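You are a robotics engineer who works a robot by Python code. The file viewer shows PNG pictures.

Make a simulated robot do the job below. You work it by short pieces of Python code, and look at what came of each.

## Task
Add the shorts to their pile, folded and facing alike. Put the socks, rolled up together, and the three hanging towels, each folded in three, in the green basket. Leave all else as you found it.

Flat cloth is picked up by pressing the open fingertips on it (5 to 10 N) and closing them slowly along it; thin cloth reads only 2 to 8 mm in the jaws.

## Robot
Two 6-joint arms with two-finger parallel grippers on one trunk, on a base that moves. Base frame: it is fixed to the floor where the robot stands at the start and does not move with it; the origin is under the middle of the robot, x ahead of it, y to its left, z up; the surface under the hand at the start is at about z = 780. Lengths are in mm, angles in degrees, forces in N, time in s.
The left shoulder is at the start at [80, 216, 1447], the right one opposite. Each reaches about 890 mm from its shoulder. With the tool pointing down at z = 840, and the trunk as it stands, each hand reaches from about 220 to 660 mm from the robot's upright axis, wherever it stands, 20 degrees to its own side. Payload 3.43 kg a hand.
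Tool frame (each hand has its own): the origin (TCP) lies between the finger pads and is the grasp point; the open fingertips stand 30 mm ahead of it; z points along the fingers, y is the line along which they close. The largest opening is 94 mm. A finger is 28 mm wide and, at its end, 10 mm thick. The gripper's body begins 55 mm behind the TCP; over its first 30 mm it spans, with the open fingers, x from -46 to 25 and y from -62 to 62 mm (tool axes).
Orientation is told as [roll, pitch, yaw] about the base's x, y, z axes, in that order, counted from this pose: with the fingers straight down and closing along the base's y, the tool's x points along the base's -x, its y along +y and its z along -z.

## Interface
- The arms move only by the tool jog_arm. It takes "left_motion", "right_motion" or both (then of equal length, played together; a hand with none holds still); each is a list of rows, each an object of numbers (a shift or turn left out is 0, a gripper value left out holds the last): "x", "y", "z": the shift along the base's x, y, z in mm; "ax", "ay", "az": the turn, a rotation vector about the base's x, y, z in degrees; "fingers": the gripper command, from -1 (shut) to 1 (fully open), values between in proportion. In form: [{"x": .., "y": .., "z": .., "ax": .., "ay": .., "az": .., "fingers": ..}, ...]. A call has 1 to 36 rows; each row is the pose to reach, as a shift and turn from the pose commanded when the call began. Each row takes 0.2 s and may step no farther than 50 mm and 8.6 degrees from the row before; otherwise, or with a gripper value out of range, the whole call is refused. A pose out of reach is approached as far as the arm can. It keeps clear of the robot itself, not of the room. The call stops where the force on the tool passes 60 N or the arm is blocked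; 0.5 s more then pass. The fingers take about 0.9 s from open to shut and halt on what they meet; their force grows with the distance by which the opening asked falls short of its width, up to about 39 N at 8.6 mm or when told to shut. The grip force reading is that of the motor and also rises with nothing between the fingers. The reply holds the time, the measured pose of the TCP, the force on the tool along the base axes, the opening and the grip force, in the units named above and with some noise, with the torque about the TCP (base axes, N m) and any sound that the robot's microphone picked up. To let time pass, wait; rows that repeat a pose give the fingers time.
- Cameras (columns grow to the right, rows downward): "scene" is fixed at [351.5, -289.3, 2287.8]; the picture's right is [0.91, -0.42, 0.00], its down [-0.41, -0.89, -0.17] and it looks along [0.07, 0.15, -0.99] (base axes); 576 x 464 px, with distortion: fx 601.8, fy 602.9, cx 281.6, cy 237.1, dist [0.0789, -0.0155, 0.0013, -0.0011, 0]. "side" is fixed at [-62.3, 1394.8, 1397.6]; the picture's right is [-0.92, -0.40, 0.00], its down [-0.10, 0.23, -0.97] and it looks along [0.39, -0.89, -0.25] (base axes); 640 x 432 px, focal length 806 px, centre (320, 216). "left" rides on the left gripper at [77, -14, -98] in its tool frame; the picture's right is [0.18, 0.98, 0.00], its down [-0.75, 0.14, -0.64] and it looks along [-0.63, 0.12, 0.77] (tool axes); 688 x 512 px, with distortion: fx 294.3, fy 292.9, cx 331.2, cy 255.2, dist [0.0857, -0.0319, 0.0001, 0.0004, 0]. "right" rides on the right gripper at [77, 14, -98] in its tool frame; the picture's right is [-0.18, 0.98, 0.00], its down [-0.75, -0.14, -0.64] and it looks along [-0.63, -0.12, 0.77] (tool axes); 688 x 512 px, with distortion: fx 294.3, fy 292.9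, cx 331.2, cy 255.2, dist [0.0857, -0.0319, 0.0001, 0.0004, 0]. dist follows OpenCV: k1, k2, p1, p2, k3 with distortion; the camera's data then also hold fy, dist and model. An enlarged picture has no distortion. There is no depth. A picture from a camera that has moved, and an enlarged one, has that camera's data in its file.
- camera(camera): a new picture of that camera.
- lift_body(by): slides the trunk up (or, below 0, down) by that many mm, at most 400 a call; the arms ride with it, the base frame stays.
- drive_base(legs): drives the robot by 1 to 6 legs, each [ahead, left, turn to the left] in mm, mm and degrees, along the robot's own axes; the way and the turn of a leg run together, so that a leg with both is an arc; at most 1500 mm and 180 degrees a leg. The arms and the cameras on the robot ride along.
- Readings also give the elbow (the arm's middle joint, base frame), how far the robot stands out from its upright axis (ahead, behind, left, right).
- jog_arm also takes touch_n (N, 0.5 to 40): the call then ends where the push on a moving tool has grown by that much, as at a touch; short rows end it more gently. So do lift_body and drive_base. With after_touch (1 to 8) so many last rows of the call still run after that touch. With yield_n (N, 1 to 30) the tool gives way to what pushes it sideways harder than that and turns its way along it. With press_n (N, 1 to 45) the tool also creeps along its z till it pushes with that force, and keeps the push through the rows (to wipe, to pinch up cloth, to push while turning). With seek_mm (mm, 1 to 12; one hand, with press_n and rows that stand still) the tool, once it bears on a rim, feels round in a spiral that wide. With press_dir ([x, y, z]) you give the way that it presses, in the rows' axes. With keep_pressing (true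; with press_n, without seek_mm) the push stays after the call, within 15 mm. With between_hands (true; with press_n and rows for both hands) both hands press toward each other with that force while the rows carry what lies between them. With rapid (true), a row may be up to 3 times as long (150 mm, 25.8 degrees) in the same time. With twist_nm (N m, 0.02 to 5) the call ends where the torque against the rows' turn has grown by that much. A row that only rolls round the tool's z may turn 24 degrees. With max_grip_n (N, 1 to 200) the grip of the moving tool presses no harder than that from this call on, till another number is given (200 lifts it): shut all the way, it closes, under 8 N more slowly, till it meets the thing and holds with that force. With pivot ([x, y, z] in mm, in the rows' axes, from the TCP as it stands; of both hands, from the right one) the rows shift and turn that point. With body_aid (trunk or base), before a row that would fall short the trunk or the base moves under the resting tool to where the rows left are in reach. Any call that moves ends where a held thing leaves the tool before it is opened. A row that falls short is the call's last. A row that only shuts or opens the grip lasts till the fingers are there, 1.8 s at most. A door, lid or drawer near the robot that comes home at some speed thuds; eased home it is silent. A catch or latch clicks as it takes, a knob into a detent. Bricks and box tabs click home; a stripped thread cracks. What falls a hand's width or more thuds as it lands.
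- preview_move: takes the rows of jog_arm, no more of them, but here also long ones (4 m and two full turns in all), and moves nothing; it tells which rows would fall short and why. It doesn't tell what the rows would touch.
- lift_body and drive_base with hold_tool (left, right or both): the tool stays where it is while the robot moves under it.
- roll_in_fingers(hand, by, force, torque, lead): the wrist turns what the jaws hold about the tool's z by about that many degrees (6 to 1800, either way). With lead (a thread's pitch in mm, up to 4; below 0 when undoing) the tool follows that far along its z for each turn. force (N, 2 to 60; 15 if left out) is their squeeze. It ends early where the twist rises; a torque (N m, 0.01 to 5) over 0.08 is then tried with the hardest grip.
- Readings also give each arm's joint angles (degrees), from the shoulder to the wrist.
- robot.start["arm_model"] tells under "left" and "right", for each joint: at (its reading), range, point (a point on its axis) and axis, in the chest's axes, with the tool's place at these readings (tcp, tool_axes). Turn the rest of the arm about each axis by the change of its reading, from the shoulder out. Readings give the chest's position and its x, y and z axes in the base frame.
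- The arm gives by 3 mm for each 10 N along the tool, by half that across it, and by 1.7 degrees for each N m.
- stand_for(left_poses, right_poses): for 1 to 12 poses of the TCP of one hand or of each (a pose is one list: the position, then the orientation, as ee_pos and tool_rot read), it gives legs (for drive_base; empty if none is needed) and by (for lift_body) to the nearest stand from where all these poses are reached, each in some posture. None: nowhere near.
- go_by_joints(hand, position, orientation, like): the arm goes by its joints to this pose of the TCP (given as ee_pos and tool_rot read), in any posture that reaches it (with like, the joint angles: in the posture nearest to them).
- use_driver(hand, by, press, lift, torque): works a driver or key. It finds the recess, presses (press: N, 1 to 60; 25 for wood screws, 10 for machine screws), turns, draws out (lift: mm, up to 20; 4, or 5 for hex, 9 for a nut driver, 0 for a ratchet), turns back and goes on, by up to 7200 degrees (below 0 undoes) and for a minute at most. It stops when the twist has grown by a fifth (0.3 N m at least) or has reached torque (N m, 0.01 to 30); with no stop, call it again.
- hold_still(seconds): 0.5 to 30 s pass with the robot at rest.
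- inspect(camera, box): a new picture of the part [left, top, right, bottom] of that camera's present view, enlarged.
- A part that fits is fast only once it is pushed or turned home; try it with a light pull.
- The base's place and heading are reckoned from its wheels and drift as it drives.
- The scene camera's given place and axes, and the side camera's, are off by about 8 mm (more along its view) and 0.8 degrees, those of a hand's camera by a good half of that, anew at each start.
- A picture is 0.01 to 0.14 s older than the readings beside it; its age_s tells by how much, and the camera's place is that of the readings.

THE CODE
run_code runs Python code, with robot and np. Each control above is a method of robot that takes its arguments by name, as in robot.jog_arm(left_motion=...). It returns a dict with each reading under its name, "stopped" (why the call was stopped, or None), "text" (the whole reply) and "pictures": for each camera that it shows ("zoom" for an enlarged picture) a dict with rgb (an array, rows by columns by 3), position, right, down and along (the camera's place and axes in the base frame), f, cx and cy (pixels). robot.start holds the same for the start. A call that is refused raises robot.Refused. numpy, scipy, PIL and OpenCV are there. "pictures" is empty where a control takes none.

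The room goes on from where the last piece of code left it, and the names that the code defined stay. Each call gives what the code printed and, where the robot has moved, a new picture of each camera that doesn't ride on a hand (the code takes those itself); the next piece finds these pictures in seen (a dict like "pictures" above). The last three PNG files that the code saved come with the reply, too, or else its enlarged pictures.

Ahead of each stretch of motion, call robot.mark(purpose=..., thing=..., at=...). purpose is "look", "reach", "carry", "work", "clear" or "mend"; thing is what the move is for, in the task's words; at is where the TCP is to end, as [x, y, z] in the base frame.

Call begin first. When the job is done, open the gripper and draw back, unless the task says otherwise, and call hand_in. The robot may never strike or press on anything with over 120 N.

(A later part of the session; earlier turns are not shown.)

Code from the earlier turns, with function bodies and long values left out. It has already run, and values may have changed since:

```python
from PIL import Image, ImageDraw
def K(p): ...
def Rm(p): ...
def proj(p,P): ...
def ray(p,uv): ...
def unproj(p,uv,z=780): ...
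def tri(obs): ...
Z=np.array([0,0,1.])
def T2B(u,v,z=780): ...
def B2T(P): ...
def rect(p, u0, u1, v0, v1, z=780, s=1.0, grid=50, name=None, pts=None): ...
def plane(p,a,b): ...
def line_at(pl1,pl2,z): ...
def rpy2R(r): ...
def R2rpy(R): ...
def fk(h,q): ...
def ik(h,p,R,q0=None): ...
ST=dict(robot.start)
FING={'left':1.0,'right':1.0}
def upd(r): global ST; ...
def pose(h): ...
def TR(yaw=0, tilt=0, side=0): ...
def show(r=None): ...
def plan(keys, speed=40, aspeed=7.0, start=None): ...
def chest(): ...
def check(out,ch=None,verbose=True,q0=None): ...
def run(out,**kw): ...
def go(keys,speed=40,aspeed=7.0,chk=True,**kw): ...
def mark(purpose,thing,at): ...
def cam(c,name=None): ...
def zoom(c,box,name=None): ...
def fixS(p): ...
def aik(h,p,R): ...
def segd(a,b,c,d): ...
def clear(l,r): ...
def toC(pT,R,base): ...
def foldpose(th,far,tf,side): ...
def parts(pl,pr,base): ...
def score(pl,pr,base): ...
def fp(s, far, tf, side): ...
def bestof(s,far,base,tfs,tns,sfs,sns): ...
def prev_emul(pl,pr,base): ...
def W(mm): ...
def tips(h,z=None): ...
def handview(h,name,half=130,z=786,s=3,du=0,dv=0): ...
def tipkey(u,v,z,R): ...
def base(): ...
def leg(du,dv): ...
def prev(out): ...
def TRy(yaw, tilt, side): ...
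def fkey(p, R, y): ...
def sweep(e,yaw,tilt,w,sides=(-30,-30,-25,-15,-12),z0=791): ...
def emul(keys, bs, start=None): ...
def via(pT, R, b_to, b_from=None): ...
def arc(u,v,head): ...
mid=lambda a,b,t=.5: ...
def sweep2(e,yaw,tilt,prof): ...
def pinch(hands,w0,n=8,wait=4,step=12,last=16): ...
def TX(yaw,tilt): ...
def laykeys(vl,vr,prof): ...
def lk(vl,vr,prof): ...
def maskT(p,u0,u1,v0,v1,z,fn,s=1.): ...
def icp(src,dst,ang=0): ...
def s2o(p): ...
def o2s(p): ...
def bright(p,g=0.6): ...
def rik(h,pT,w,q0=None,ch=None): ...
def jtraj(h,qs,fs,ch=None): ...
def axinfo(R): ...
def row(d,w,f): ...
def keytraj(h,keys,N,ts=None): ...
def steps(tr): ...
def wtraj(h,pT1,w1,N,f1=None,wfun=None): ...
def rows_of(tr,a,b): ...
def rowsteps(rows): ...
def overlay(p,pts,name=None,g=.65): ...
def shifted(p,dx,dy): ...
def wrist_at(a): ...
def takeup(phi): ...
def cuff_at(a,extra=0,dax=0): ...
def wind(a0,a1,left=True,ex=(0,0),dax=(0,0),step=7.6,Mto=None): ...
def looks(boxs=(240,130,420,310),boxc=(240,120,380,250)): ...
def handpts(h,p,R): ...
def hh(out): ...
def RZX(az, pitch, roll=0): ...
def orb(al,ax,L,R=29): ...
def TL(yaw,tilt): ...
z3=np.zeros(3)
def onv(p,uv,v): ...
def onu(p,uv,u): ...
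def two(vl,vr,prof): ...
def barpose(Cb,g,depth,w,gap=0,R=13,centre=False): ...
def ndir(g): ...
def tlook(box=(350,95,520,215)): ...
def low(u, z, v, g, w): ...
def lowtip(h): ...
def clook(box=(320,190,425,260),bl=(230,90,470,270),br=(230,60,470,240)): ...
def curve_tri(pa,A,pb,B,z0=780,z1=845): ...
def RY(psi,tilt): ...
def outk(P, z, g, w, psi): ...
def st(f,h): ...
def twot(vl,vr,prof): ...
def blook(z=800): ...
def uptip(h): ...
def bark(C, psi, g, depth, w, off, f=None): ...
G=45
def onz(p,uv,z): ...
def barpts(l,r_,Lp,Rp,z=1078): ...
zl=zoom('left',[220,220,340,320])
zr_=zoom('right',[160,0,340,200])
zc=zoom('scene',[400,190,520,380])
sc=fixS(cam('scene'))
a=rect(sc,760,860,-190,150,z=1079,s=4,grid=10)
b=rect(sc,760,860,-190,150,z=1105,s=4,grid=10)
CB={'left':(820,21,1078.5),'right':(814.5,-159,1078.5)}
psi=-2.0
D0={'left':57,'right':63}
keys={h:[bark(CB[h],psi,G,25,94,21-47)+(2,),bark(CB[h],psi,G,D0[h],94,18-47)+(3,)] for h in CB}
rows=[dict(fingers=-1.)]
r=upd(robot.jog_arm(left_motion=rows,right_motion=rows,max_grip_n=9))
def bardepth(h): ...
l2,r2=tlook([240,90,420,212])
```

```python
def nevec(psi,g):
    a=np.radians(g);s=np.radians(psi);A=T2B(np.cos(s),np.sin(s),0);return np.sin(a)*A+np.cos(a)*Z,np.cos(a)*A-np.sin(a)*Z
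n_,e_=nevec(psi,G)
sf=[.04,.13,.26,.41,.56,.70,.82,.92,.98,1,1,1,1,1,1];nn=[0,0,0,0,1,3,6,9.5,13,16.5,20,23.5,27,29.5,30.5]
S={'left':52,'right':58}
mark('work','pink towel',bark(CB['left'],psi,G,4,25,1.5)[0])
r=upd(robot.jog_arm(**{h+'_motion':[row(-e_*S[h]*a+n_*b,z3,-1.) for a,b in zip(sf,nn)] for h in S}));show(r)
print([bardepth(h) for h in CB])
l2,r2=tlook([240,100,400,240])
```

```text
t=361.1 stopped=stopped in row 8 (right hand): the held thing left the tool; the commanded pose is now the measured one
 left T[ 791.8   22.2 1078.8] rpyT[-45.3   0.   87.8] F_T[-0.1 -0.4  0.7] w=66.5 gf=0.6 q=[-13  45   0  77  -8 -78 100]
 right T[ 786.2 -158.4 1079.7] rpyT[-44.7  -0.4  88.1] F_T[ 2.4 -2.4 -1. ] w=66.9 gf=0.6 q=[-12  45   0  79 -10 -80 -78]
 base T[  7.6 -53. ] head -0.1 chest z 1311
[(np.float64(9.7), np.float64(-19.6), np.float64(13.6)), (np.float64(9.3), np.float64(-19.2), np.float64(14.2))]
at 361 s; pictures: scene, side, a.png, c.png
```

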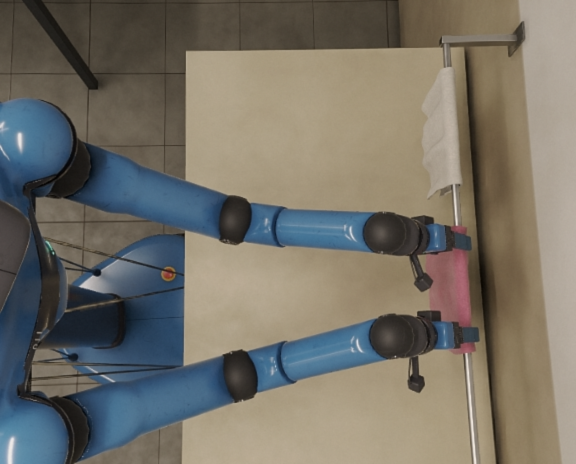

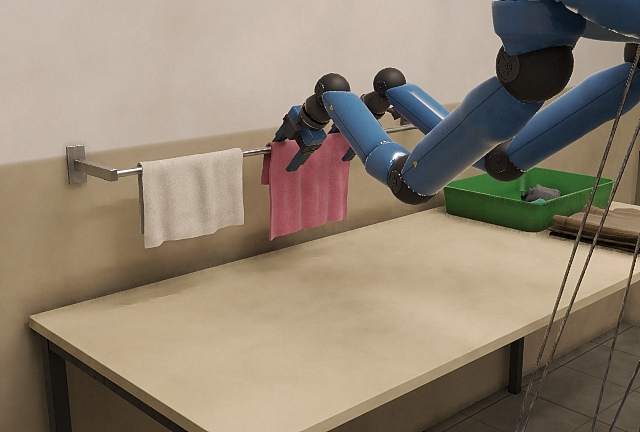

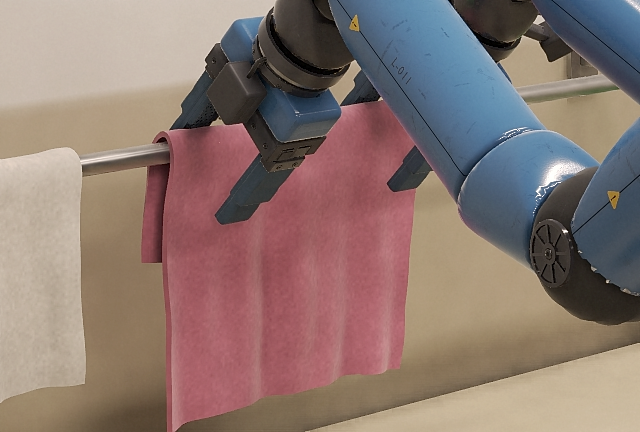

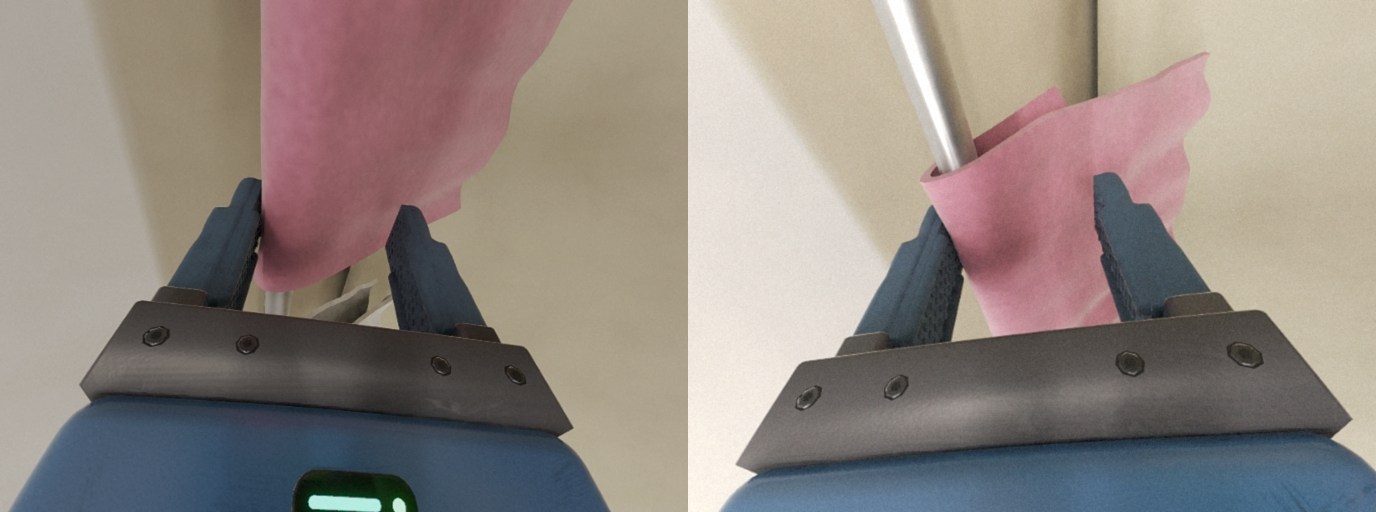

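```python
zs=zoom('side',[240,100,400,240])
for nm,uv in(('top',(161,131)),('front',(170,431)),('back',(142,263)),('bar',(158,154))): print(nm,np.round(onv(zs,np.array(uv),106),1))
print(np.round(onu(r2,(1208-688,52),800),1),np.round(onu(r2,(1058-688,86),828),1))
zl=zoom('left',[200,160,320,300]);zr_=zoom('right',[190,130,330,290])
Image.fromarray(np.hstack([bright(zl,.7)[:500],bright(zr_,.7)[:500]])).save('c.png')
```

```text
top [ 807.3  106.  1094.4]
front [802.3 106.  863.3]
back [833.2 106.  989.8]
bar [ 811.4  106.  1076.6]
[ 800.  -181.1  868.8] [ 828.  -197.7  996.7]
at 363 s; pictures: c.png
```

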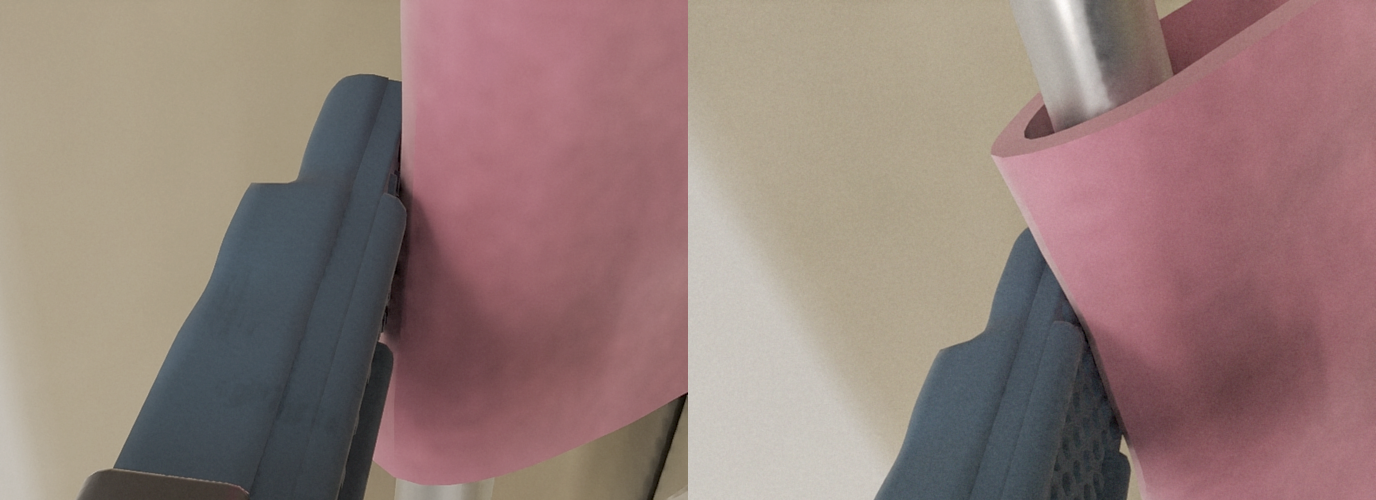

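```python
S={'left':4.5,'right':2.5}
FING.update(left=W(ST['left_width']),right=W(ST['right_width']))
r=upd(robot.jog_arm(**{h+'_motion':[row(-e_*S[h]*a,z3,FING[h]) for a in(0,0,0,.5,1)] for h in S},press_n=5,press_dir=[float(x) for x in -n_]));show(r)
bd={h:bardepth(h) for h in CB};print(bd)
tlook([240,100,400,240])
```

```text
t=367.1 stopped=None
 left T[ 787.1   22.6 1080.8] rpyT[-45.4   0.1  87.8] F_T[ 3.3 -0.6  3.7] w=67.3 gf=2.0 q=[-13  45   0  79  -8 -79 100]
 right T[ 785.1 -158.5 1082.1] rpyT[-44.4  -0.6  88.2] F_T[ 2.2 -1.7  0.9] w=66.5 gf=0.1 q=[-12  45   0  79  -9 -81 -78]
 base T[  8.  -52.9] head -0.1 chest z 1311
{'left': (np.float64(5.0), np.float64(-21.5), np.float64(12.2)), 'right': (np.float64(6.8), np.float64(-18.5), np.float64(14.7))}
at 367 s; pictures: scene, side, a.png, c.png
```

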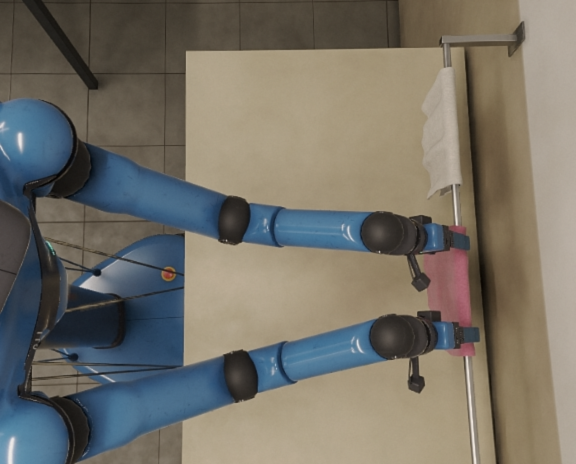

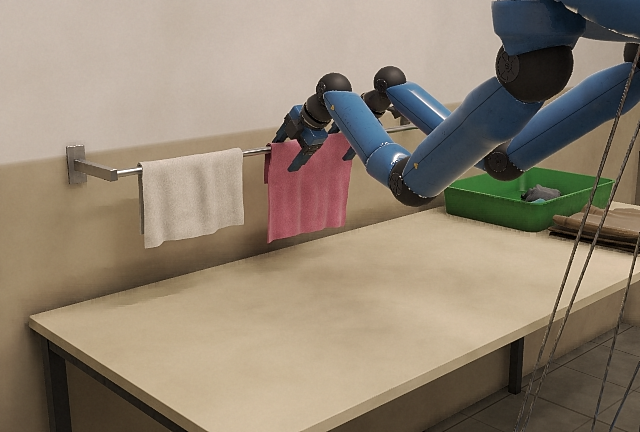

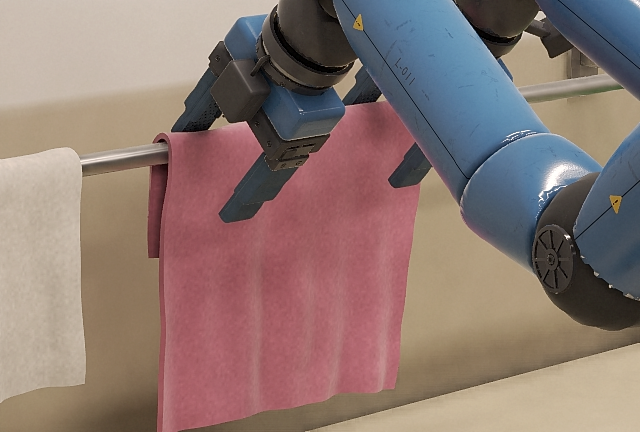

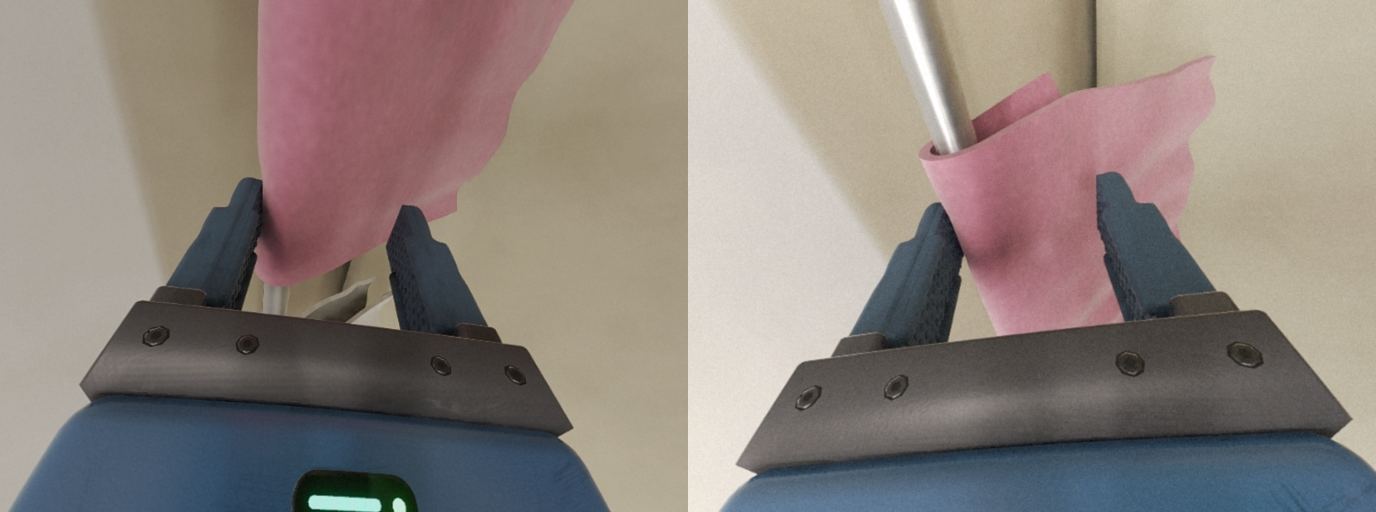

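```python
prof=[(5,0,50),(13,0,36),(18.5,0,28),(19.2,0,None),(19.2,0,None),(19.2,0,None),(19.2,1.5,None),(19.2,5,None),(19.2,9,None),(19.2,13,None),(19.2,17,None),(19.2,21,None),(19.2,24,None)]
mark('work','pink towel',bark(CB['right'],psi,G,-17,5,.7)[0])
r=upd(robot.jog_arm(right_motion=[row(n_*a-e_*b,z3,-1. if w is None else W(w)) for a,b,w in prof],max_grip_n=200));FING['right']=-1.;show(r)
bd={h:bardepth(h) for h in CB};print(bd)
tlook([240,100,400,240])
```

```text
t=371.1 stopped=None
 left T[ 786.2   22.4 1081.5] rpyT[-45.6   0.1  87.7] F_T[ 2.6 -1.   3.2] w=67.3 gf=2.4 q=[-13  45   0  79  -8 -79 100]
 right T[ 780.7 -158.  1113. ] rpyT[-44.9  -0.5  88.2] F_T[ 0.3 -1.8 -1.4] w=6.5 gf=22.9 q=[-12  47   0  82  -9 -84 -79]
 base T[  7.9 -52.9] head -0.1 chest z 1311
{'left': (np.float64(3.7), np.float64(-21.5), np.float64(12.1)), 'right': (np.float64(-18.3), np.float64(0.4), np.float64(3.7))}
at 371 s; pictures: scene, side, a.png, c.png
```

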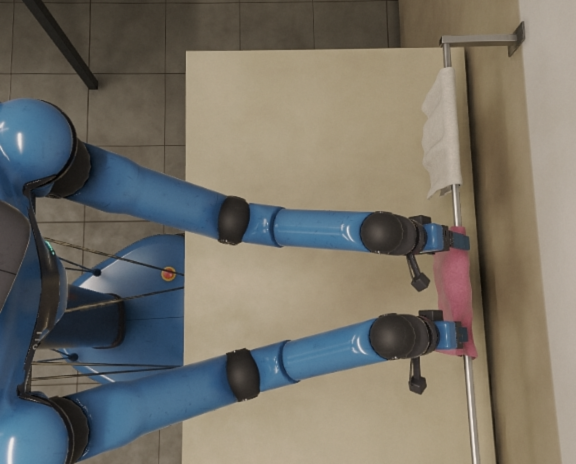

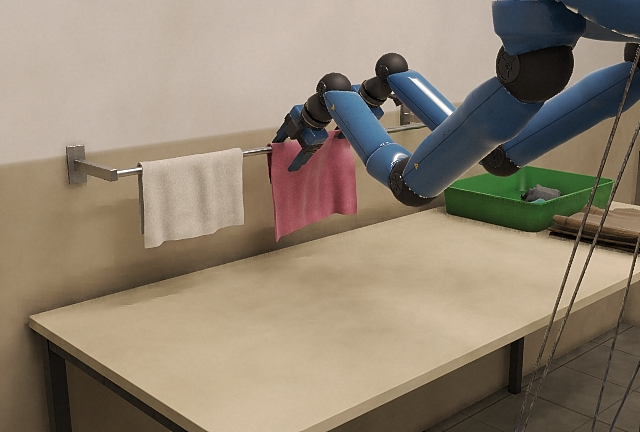

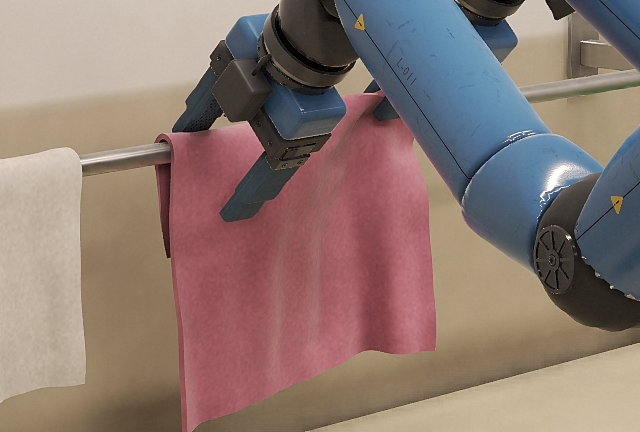

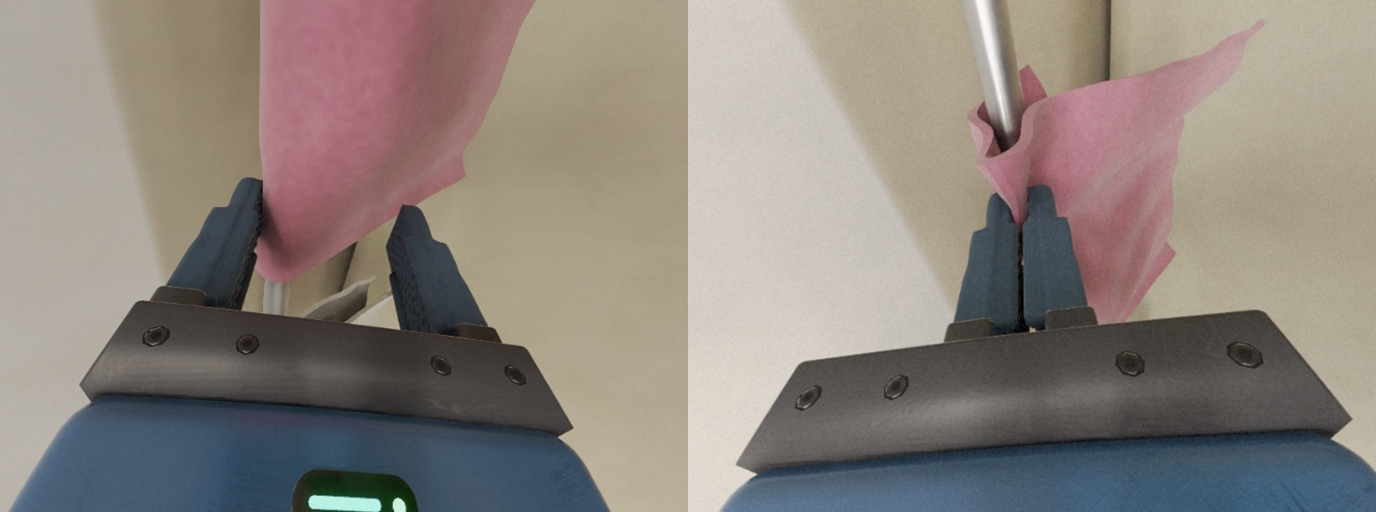

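```python
prof=[(7,0,50),(16,-2,36),(22.5,-3,28),(23.5,-3,None),(23.5,-3,None),(23.5,-3,None),(23.5,-1.5,None),(23.5,2,None),(23.5,6,None),(23.5,10,None),(23.5,14,None),(23.5,18,None),(23.5,21,None)]
mark('work','pink towel',bark(CB['left'],psi,G,-17,5,.7)[0])
r=upd(robot.jog_arm(left_motion=[row(n_*a-e_*b,z3,-1. if w is None else W(w)) for a,b,w in prof],max_grip_n=200));FING['left']=-1.;show(r)
bd={h:bardepth(h) for h in CB};print(bd)
tlook([240,100,400,240])
```

```text
t=375.6 stopped=None
 left T[ 786.4   22.3 1111.6] rpyT[-45.1   0.2  87.7] F_T[-6.2  0.5  2.7] w=5.3 gf=28.5 q=[-13  48   0  80  -8 -83  99]
 right T[ 780.3 -158.2 1113.2] rpyT[-44.9  -0.5  88.2] F_T[ 0.9 -1.7 -0.5] w=6.5 gf=22.7 q=[-12  47   0  82  -9 -85 -79]
 base T[  7.8 -53. ] head -0.1 chest z 1311
{'left': (np.float64(-17.2), np.float64(-0.3), np.float64(2.4)), 'right': (np.float64(-18.7), np.float64(0.3), np.float64(3.5))}
at 376 s; pictures: scene, side, a.png, c.png
```

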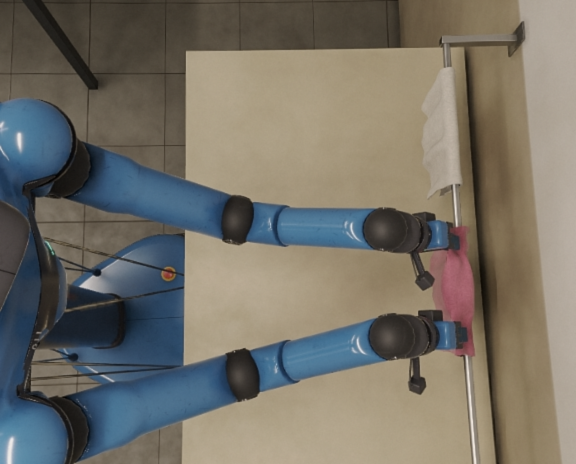

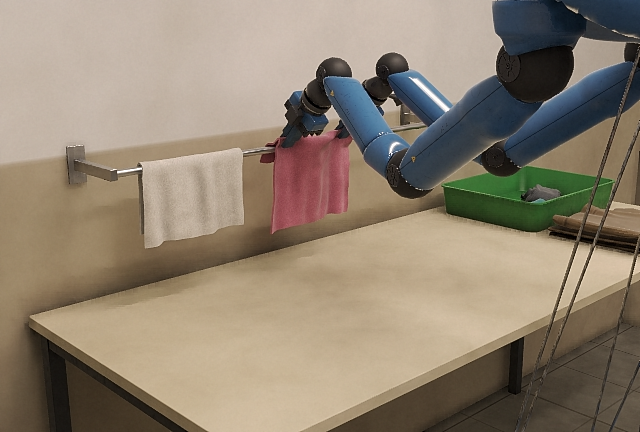

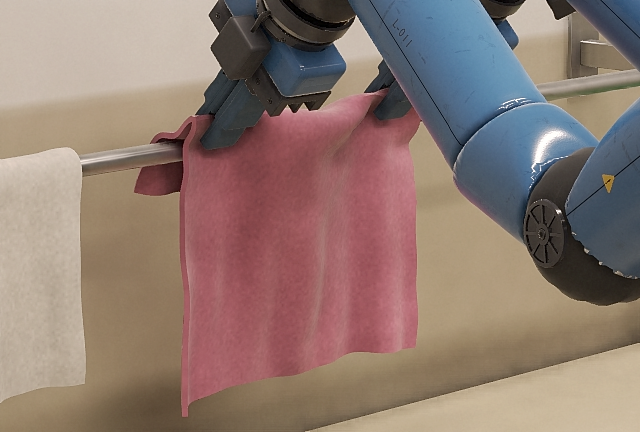

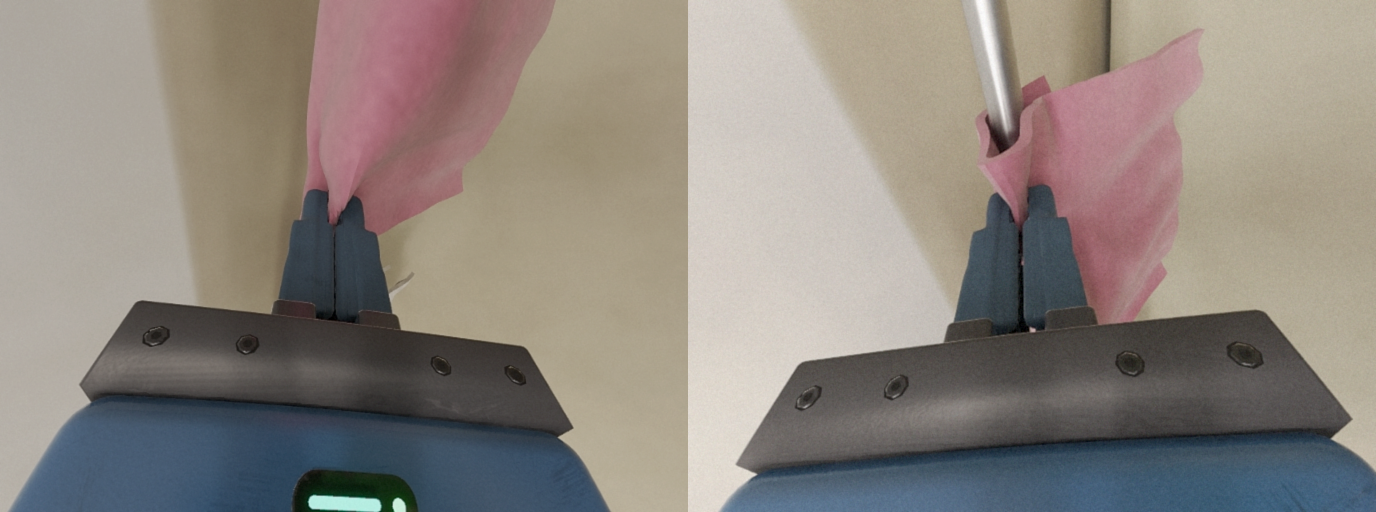

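```python
keys={'left':[((735,22,1140),RY(-2,48),-1,3),((670,14,1146),RY(-1,53),-1,3),((615,4,1140),RY(0,56),-1,4)],
      'right':[((729,-160,1140),RY(-2,48),-1,3),((667,-169,1146),RY(-1,53),-1,3),((615,-179,1140),RY(0,56),-1,4)]}
o=plan(keys);check(o)
mark('carry','pink towel',keys['left'][-1][0])
r=run(o);show(r)
l2,r2=tlook([260,90,470,260])
```

```text
left rows 10 ik err max 0.0 at 1 qmin [-23.  26.   0.  80. -20. -95.  99.] qmax [-13.  48.   0. 123.  -8. -83. 102.] elbow zmin 1002
right rows 10 ik err max 0.0 at 1 qmin [-15.  24.   0.  82. -12. -96. -83.] qmax [-12.  47.   0. 127.  -9. -84. -79.] elbow zmin 996
arm-arm min 181 at 0
t=378.2 stopped=None
 left T[ 615.     4.6 1140. ] rpyT[-56.   -0.2  90.2] F_T[-3.3 -1.3  0.5] w=5.3 gf=28.2 q=[-24  26   0 123 -20 -95 102]
 right T[ 614.3 -178.8 1140.4] rpyT[-55.8  -0.1  89.7] F_T[ 1.6 -2.6  0.1] w=4.9 gf=39.5 q=[-15  24   0 127 -12 -96 -83]
 base T[  7.8 -53. ] head -0.1 chest z 1311
at 378 s; pictures: scene, side, a.png, c.png
```

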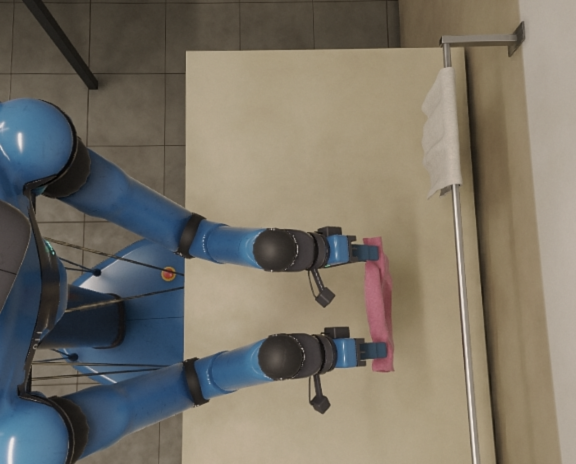

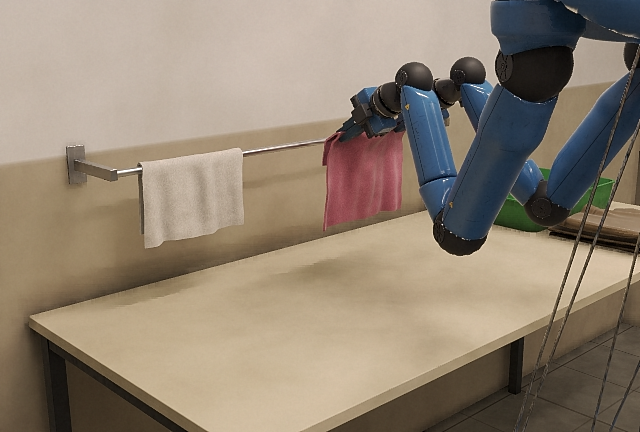

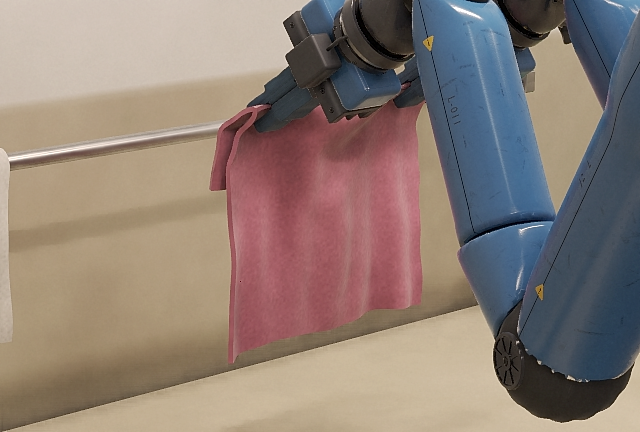

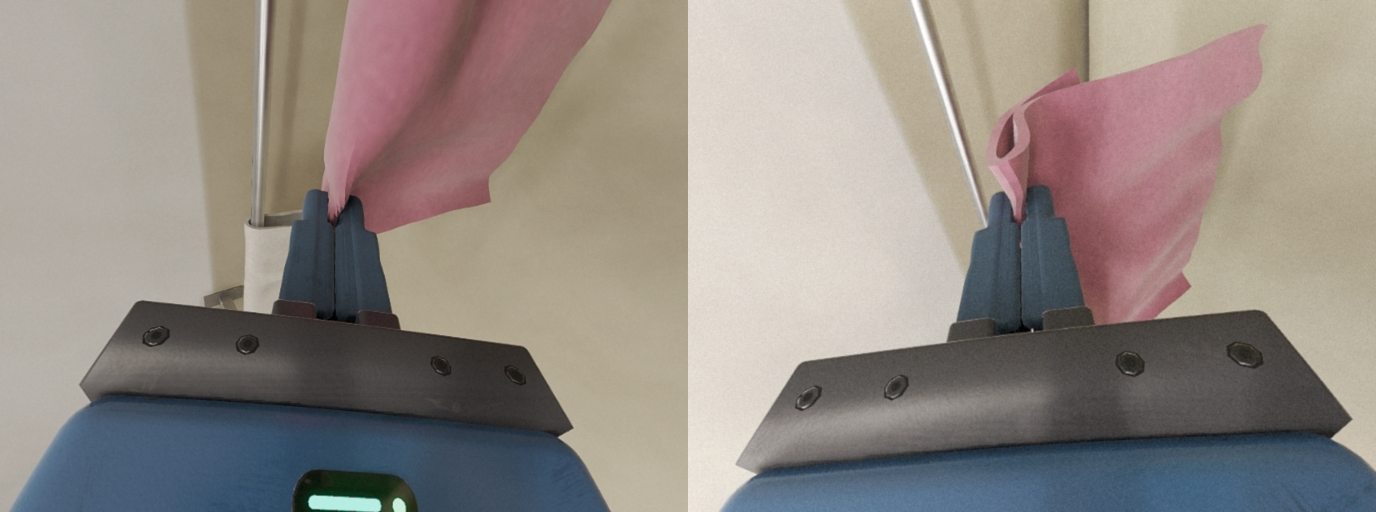

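```python
zs=zoom('side',[300,115,410,240]);Image.fromarray(bright(zs,.8)).resize((1280,864),Image.LANCZOS).save('a.png')
zo=dict(zoom('side',[260,90,470,260]))
for nm,uv in(('apex',(251,111)),('bend',(222,130)),('short',(212,190)),('long',(231,364))): print(nm,np.round(onv(zo,np.array(uv),85),1))
r2=cam('right');l2=cam('left')
for nm,uv,u in(('short',(1075-688,69),660),('long',(1266-688,26),642)): print(nm,np.round(onu(r2,uv,u),1))
print(np.round(B2T(tips('left')).mean(0),1))
Image.fromarray(np.hstack([bright(zoom('left',[270,140,400,260]),.7)[:500],bright(zoom('right',[260,50,440,240]),.7)[:500]])).save('c.png')
```

```text
apex [ 598.1   85.  1136.5]
bend [ 633.6   85.  1116.3]
short [ 646.1   85.  1062.9]
long [621.5  85.  913.2]
short [ 660.  -225.1 1066.2]
long [ 642.  -212.8  926.9]
[ 639.9    4.7 1123.2]
at 381 s; pictures: a.png, c.png
```

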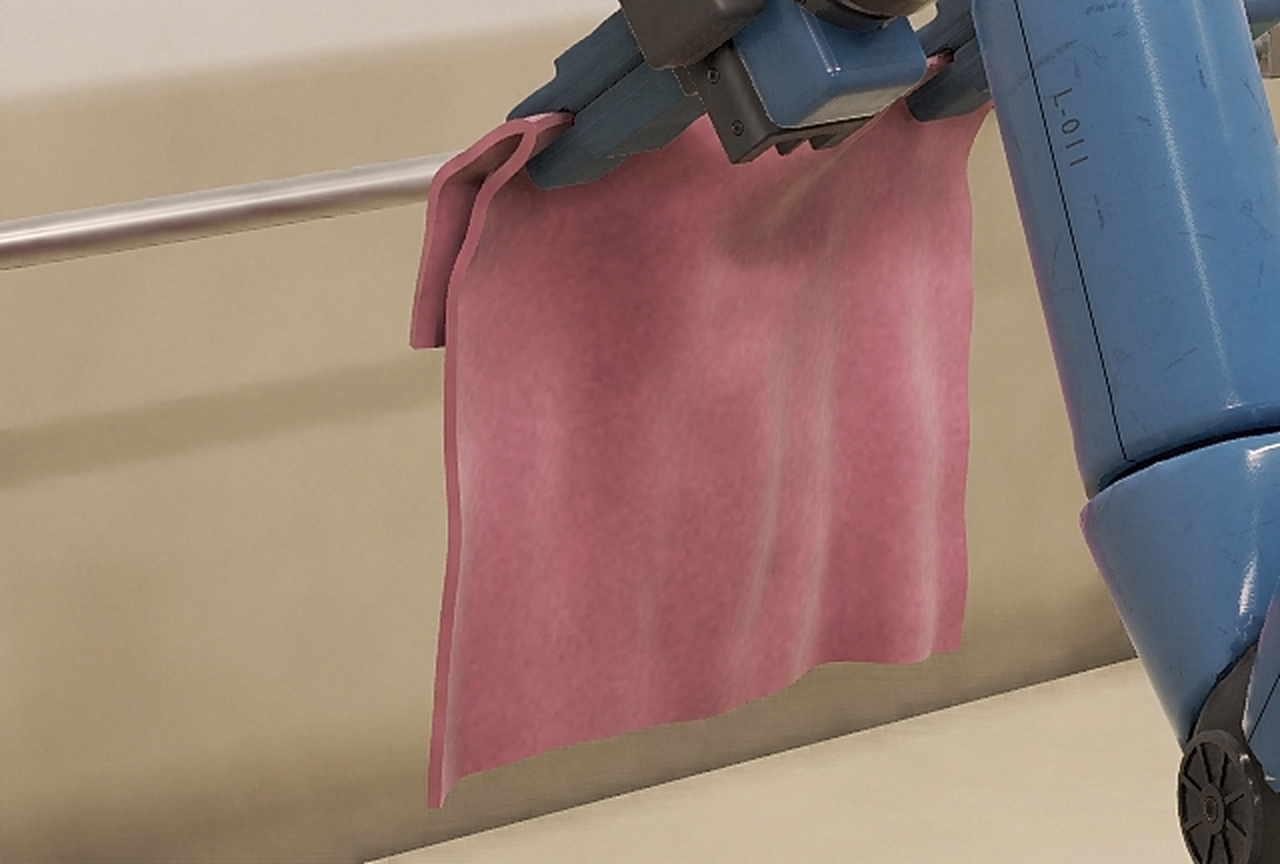

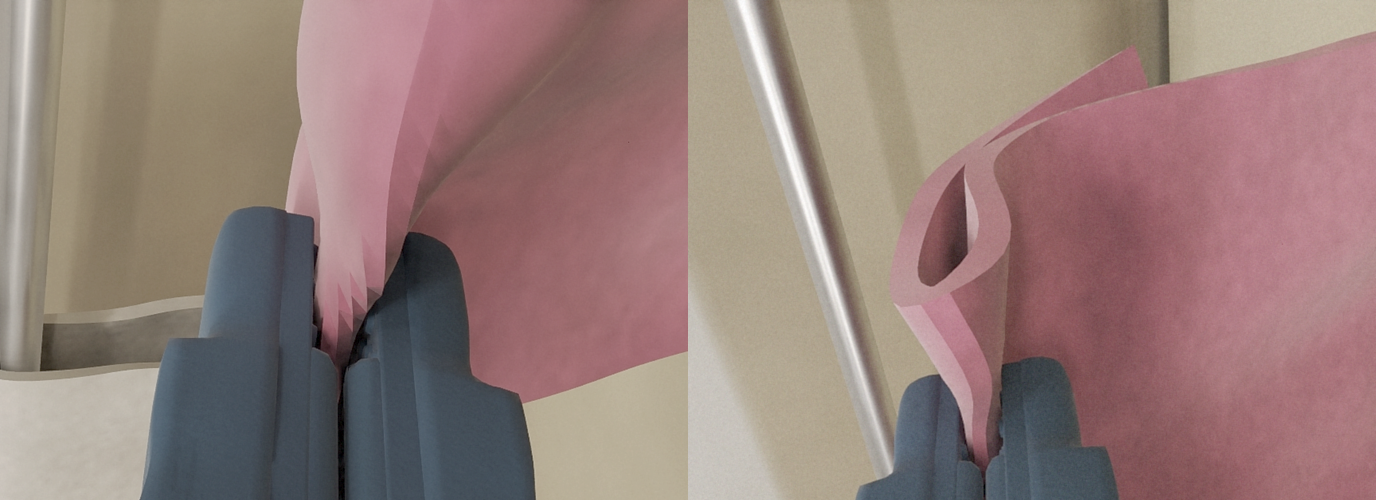

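```python
mark('carry','pink towel',(610,-700,1140))
r=upd(robot.drive_base(legs=[arc(6,-752,-0.8)]));show(r)
l2,r2=tlook([430,110,640,252])
pp=np.vstack([B2T(tips(h))[:,:2] for h in('left','right')])
a=rect(l2,500,760,-860,-560,z=874,s=2,grid=20,pts=pp);b=rect(r2,500,760,-960,-560,z=874,s=2,grid=20,pts=pp)
Image.fromarray(np.hstack([a,b])).save('b.png')
```

```text
t=385.5 stopped=None
 left T[ 612.6 -700.  1139.3] rpyT[-56.3  -0.1  89. ] F_T[-0.1  0.3 -0.4] w=5.3 gf=28.6 q=[-24  26   0 123 -20 -94 102]
 right T[ 608.1 -882.9 1139.9] rpyT[-55.8  -0.1  88.6] F_T[ 2.6 -4.4  0.5] w=4.9 gf=38.7 q=[-15  24   0 127 -12 -96 -83]
 base T[   1.9 -744.2] head -1.4 chest z 1311
at 386 s; pictures: scene, side, a.png, c.png, b.png
```

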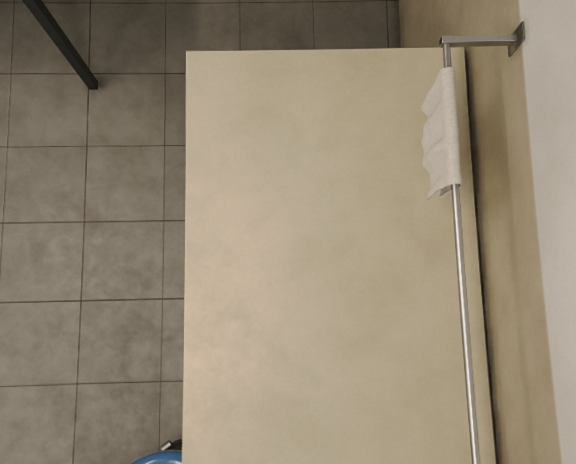

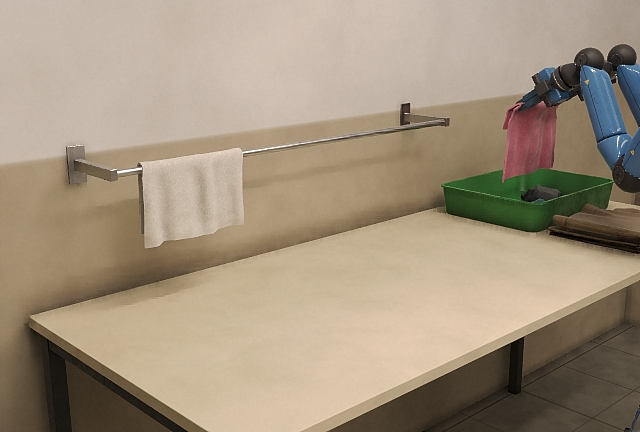

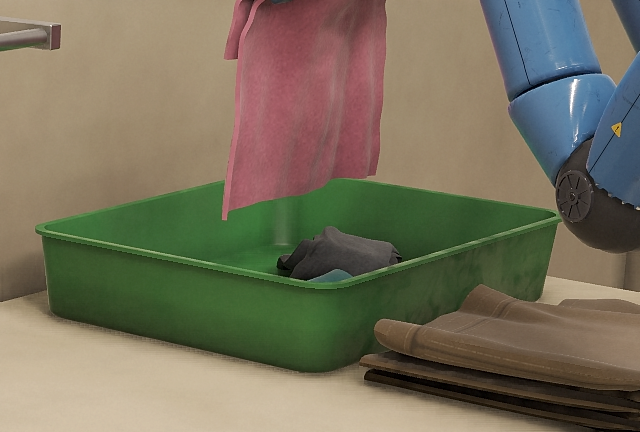

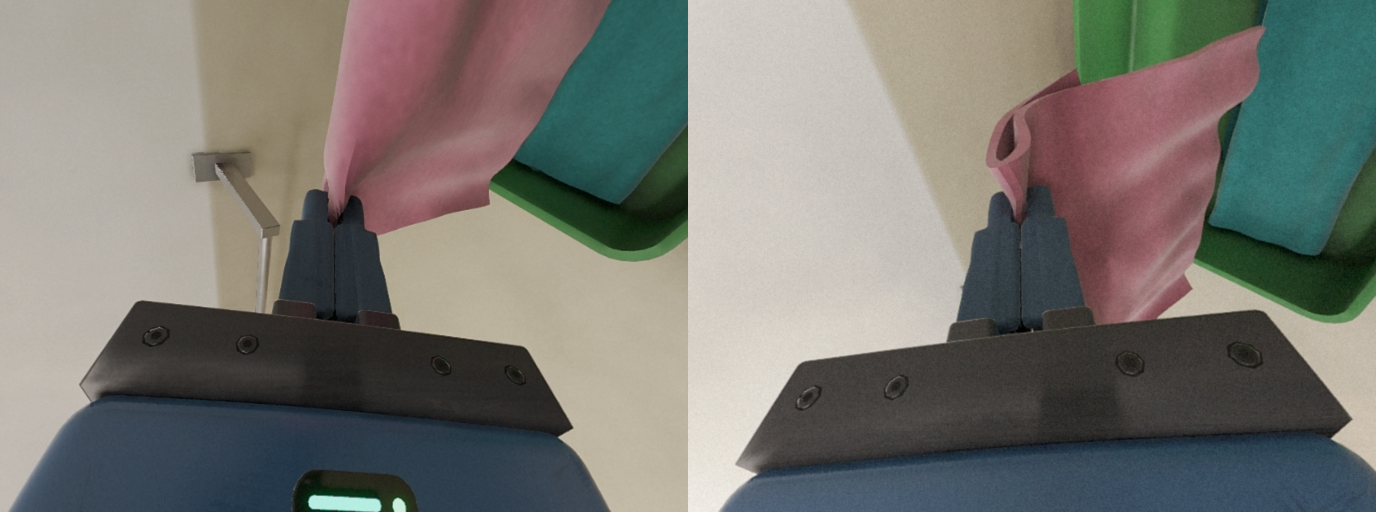

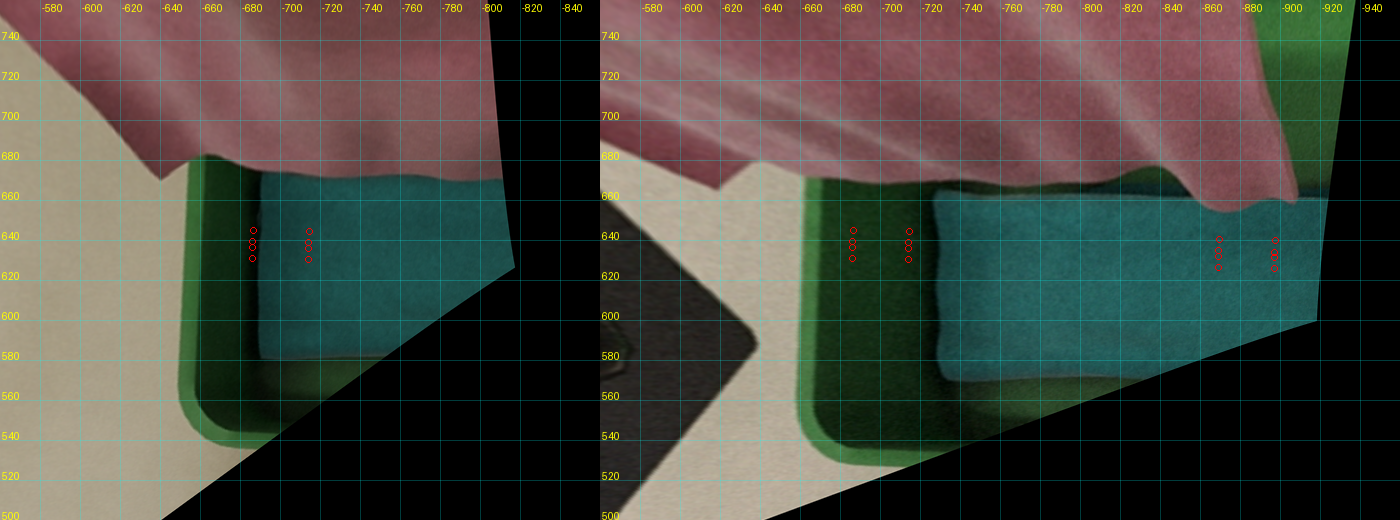

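```python
def twop(vl,prof,psi,sp=183):
    s=np.radians(psi);out={}
    for h,d in(('left',0),('right',sp)):
        out[h]=[]
        for k in prof:
            R=RY(psi,k[2]);u=k[0]+d*np.sin(s);v=vl+(k[0]-640)*np.sin(s)-d*np.cos(s)
            out[h].append((tipkey(u,v,k[1],R),R)+tuple(k[3:]))
    return out
VL=-718;psi=-2.3
p1=[(662,1112,54,None,3),(692,1066,49,None,3),(694,1010,42,None,3),(638,956,34,None,3.5),(582,910,26,None,4)]
k=twop(VL,p1,psi);o=plan(k);check(o)
mark('carry','pink towel',k['left'][-1][0])
r=run(o);show(r)
l2,r2=blook(805)
Image.fromarray(bright(zoom('right',[220,20,460,200]),.6)).save('a.png')
```

```text
left rows 17 ik err max 0.0 at 12 qmin [-24.  17.   0.  99. -20. -99. 102.] qmax [-20.  30.   0. 123. -10. -89. 109.] elbow zmin 976
right rows 17 ik err max 0.0 at 13 qmin [ -15.   13.    0.  105.  -12. -100.  -83.] qmax [-10.  27.   0. 127.  -6. -90. -80.] elbow zmin 967
arm-arm min 182 at 0
t=390.1 stopped=None
 left T[ 567.9 -714.4  938.6] rpyT[-25.9   0.   87.7] F_T[-1.   0.1  1.9] w=5.3 gf=27.9 q=[ -23   17    0  107  -10 -100  109]
 right T[ 561.6 -897.4  937.3] rpyT[-25.9  -0.2  87.6] F_T[ 1.  -2.1 -0.1] w=4.9 gf=39.2 q=[ -12   13    0  112   -5 -100  -80]
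 base T[   1.9 -744.1] head -1.3 chest z 1311
at 391 s; pictures: scene, side, c.png, b.png, a.png
```

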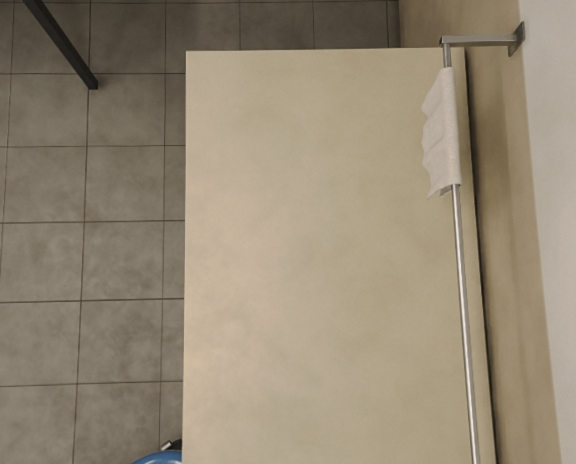

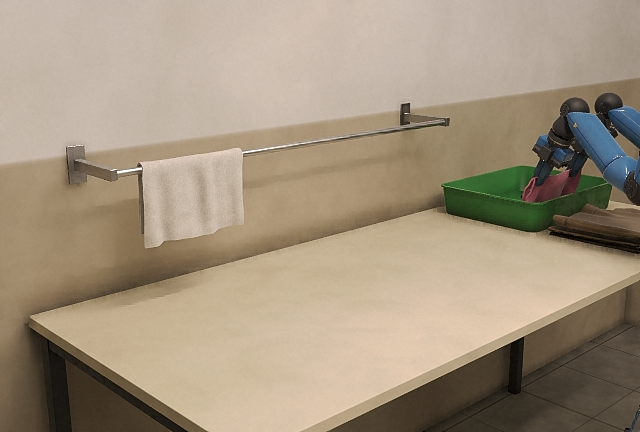

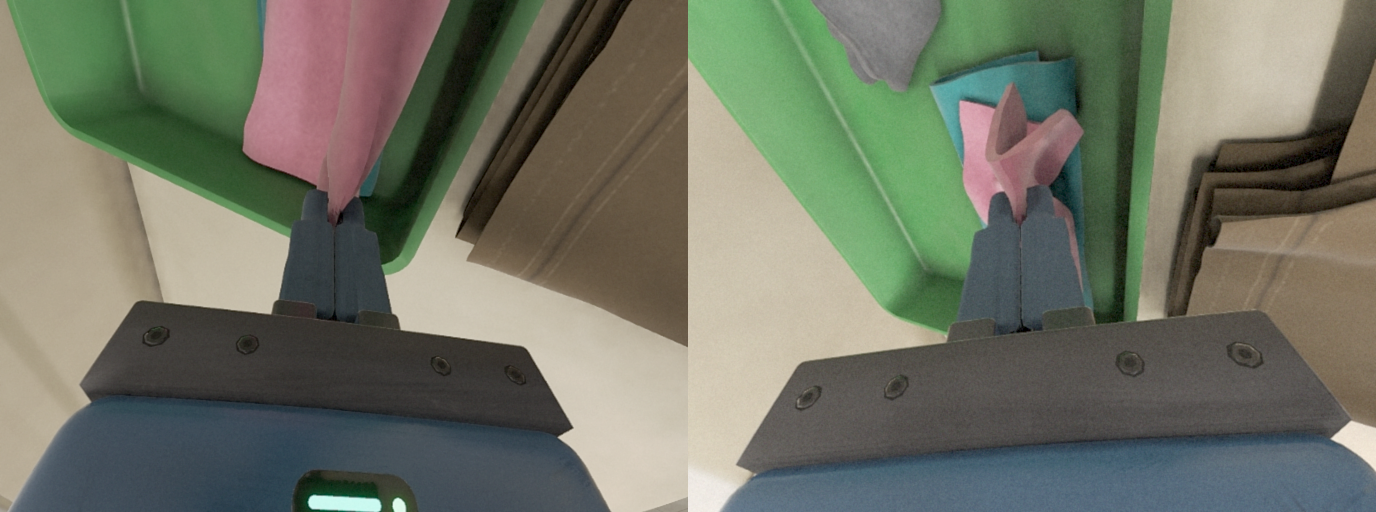

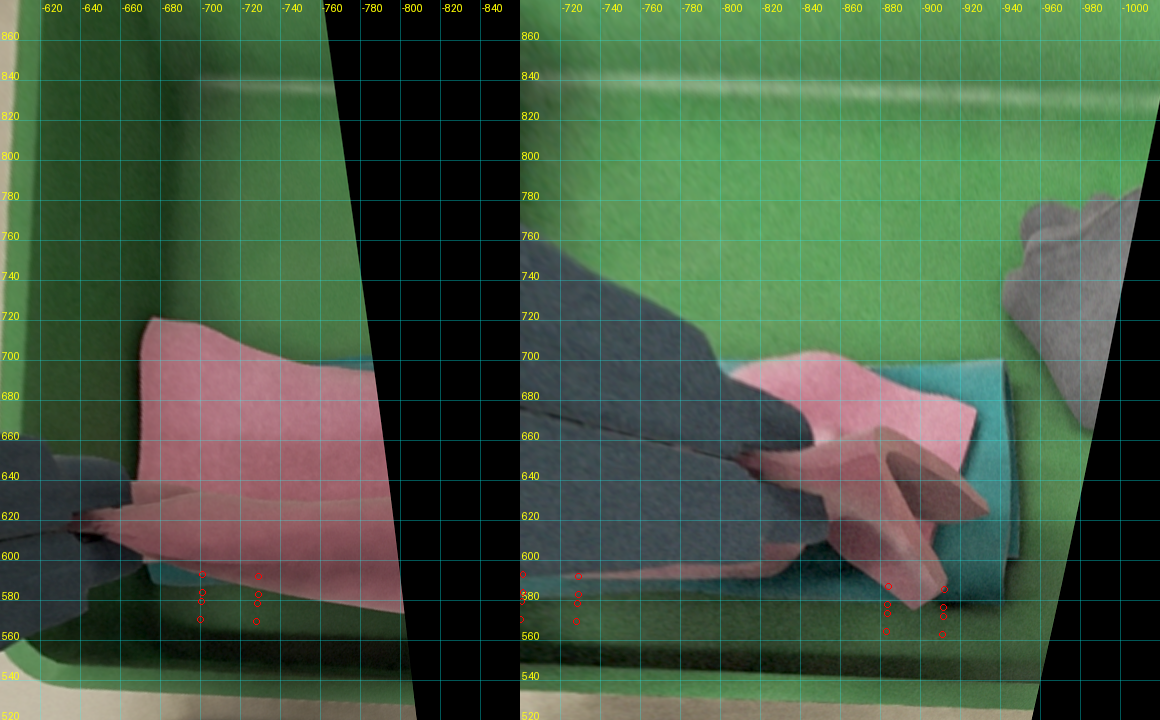

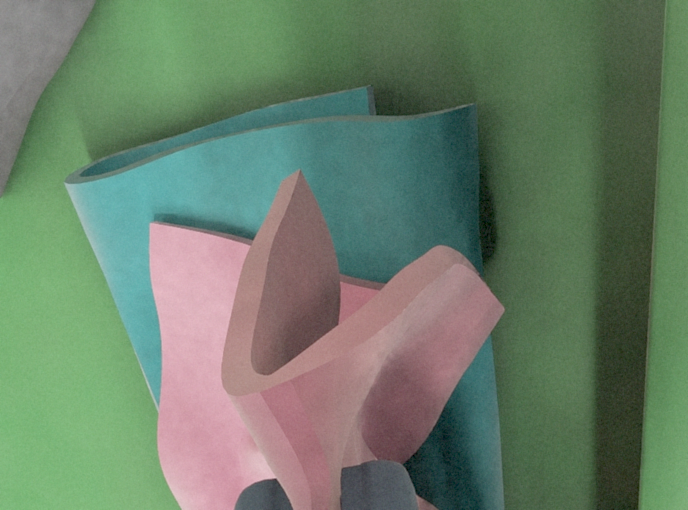

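```python
Image.fromarray(bright(zoom('side',[505,150,605,217]),.7)).resize((1280,864),Image.LANCZOS).save('a.png')
z1=zoom('right',[230,40,450,330]);Image.fromarray(bright(z1,.65)).resize((z1['rgb'].shape[1]*2,z1['rgb'].shape[0]*2),Image.LANCZOS).save('b.png')
z2=zoom('left',[200,0,480,240]);Image.fromarray(bright(z2,.65)).save('c.png')
```

```text
at 395 s; pictures: a.png, b.png, c.png
```

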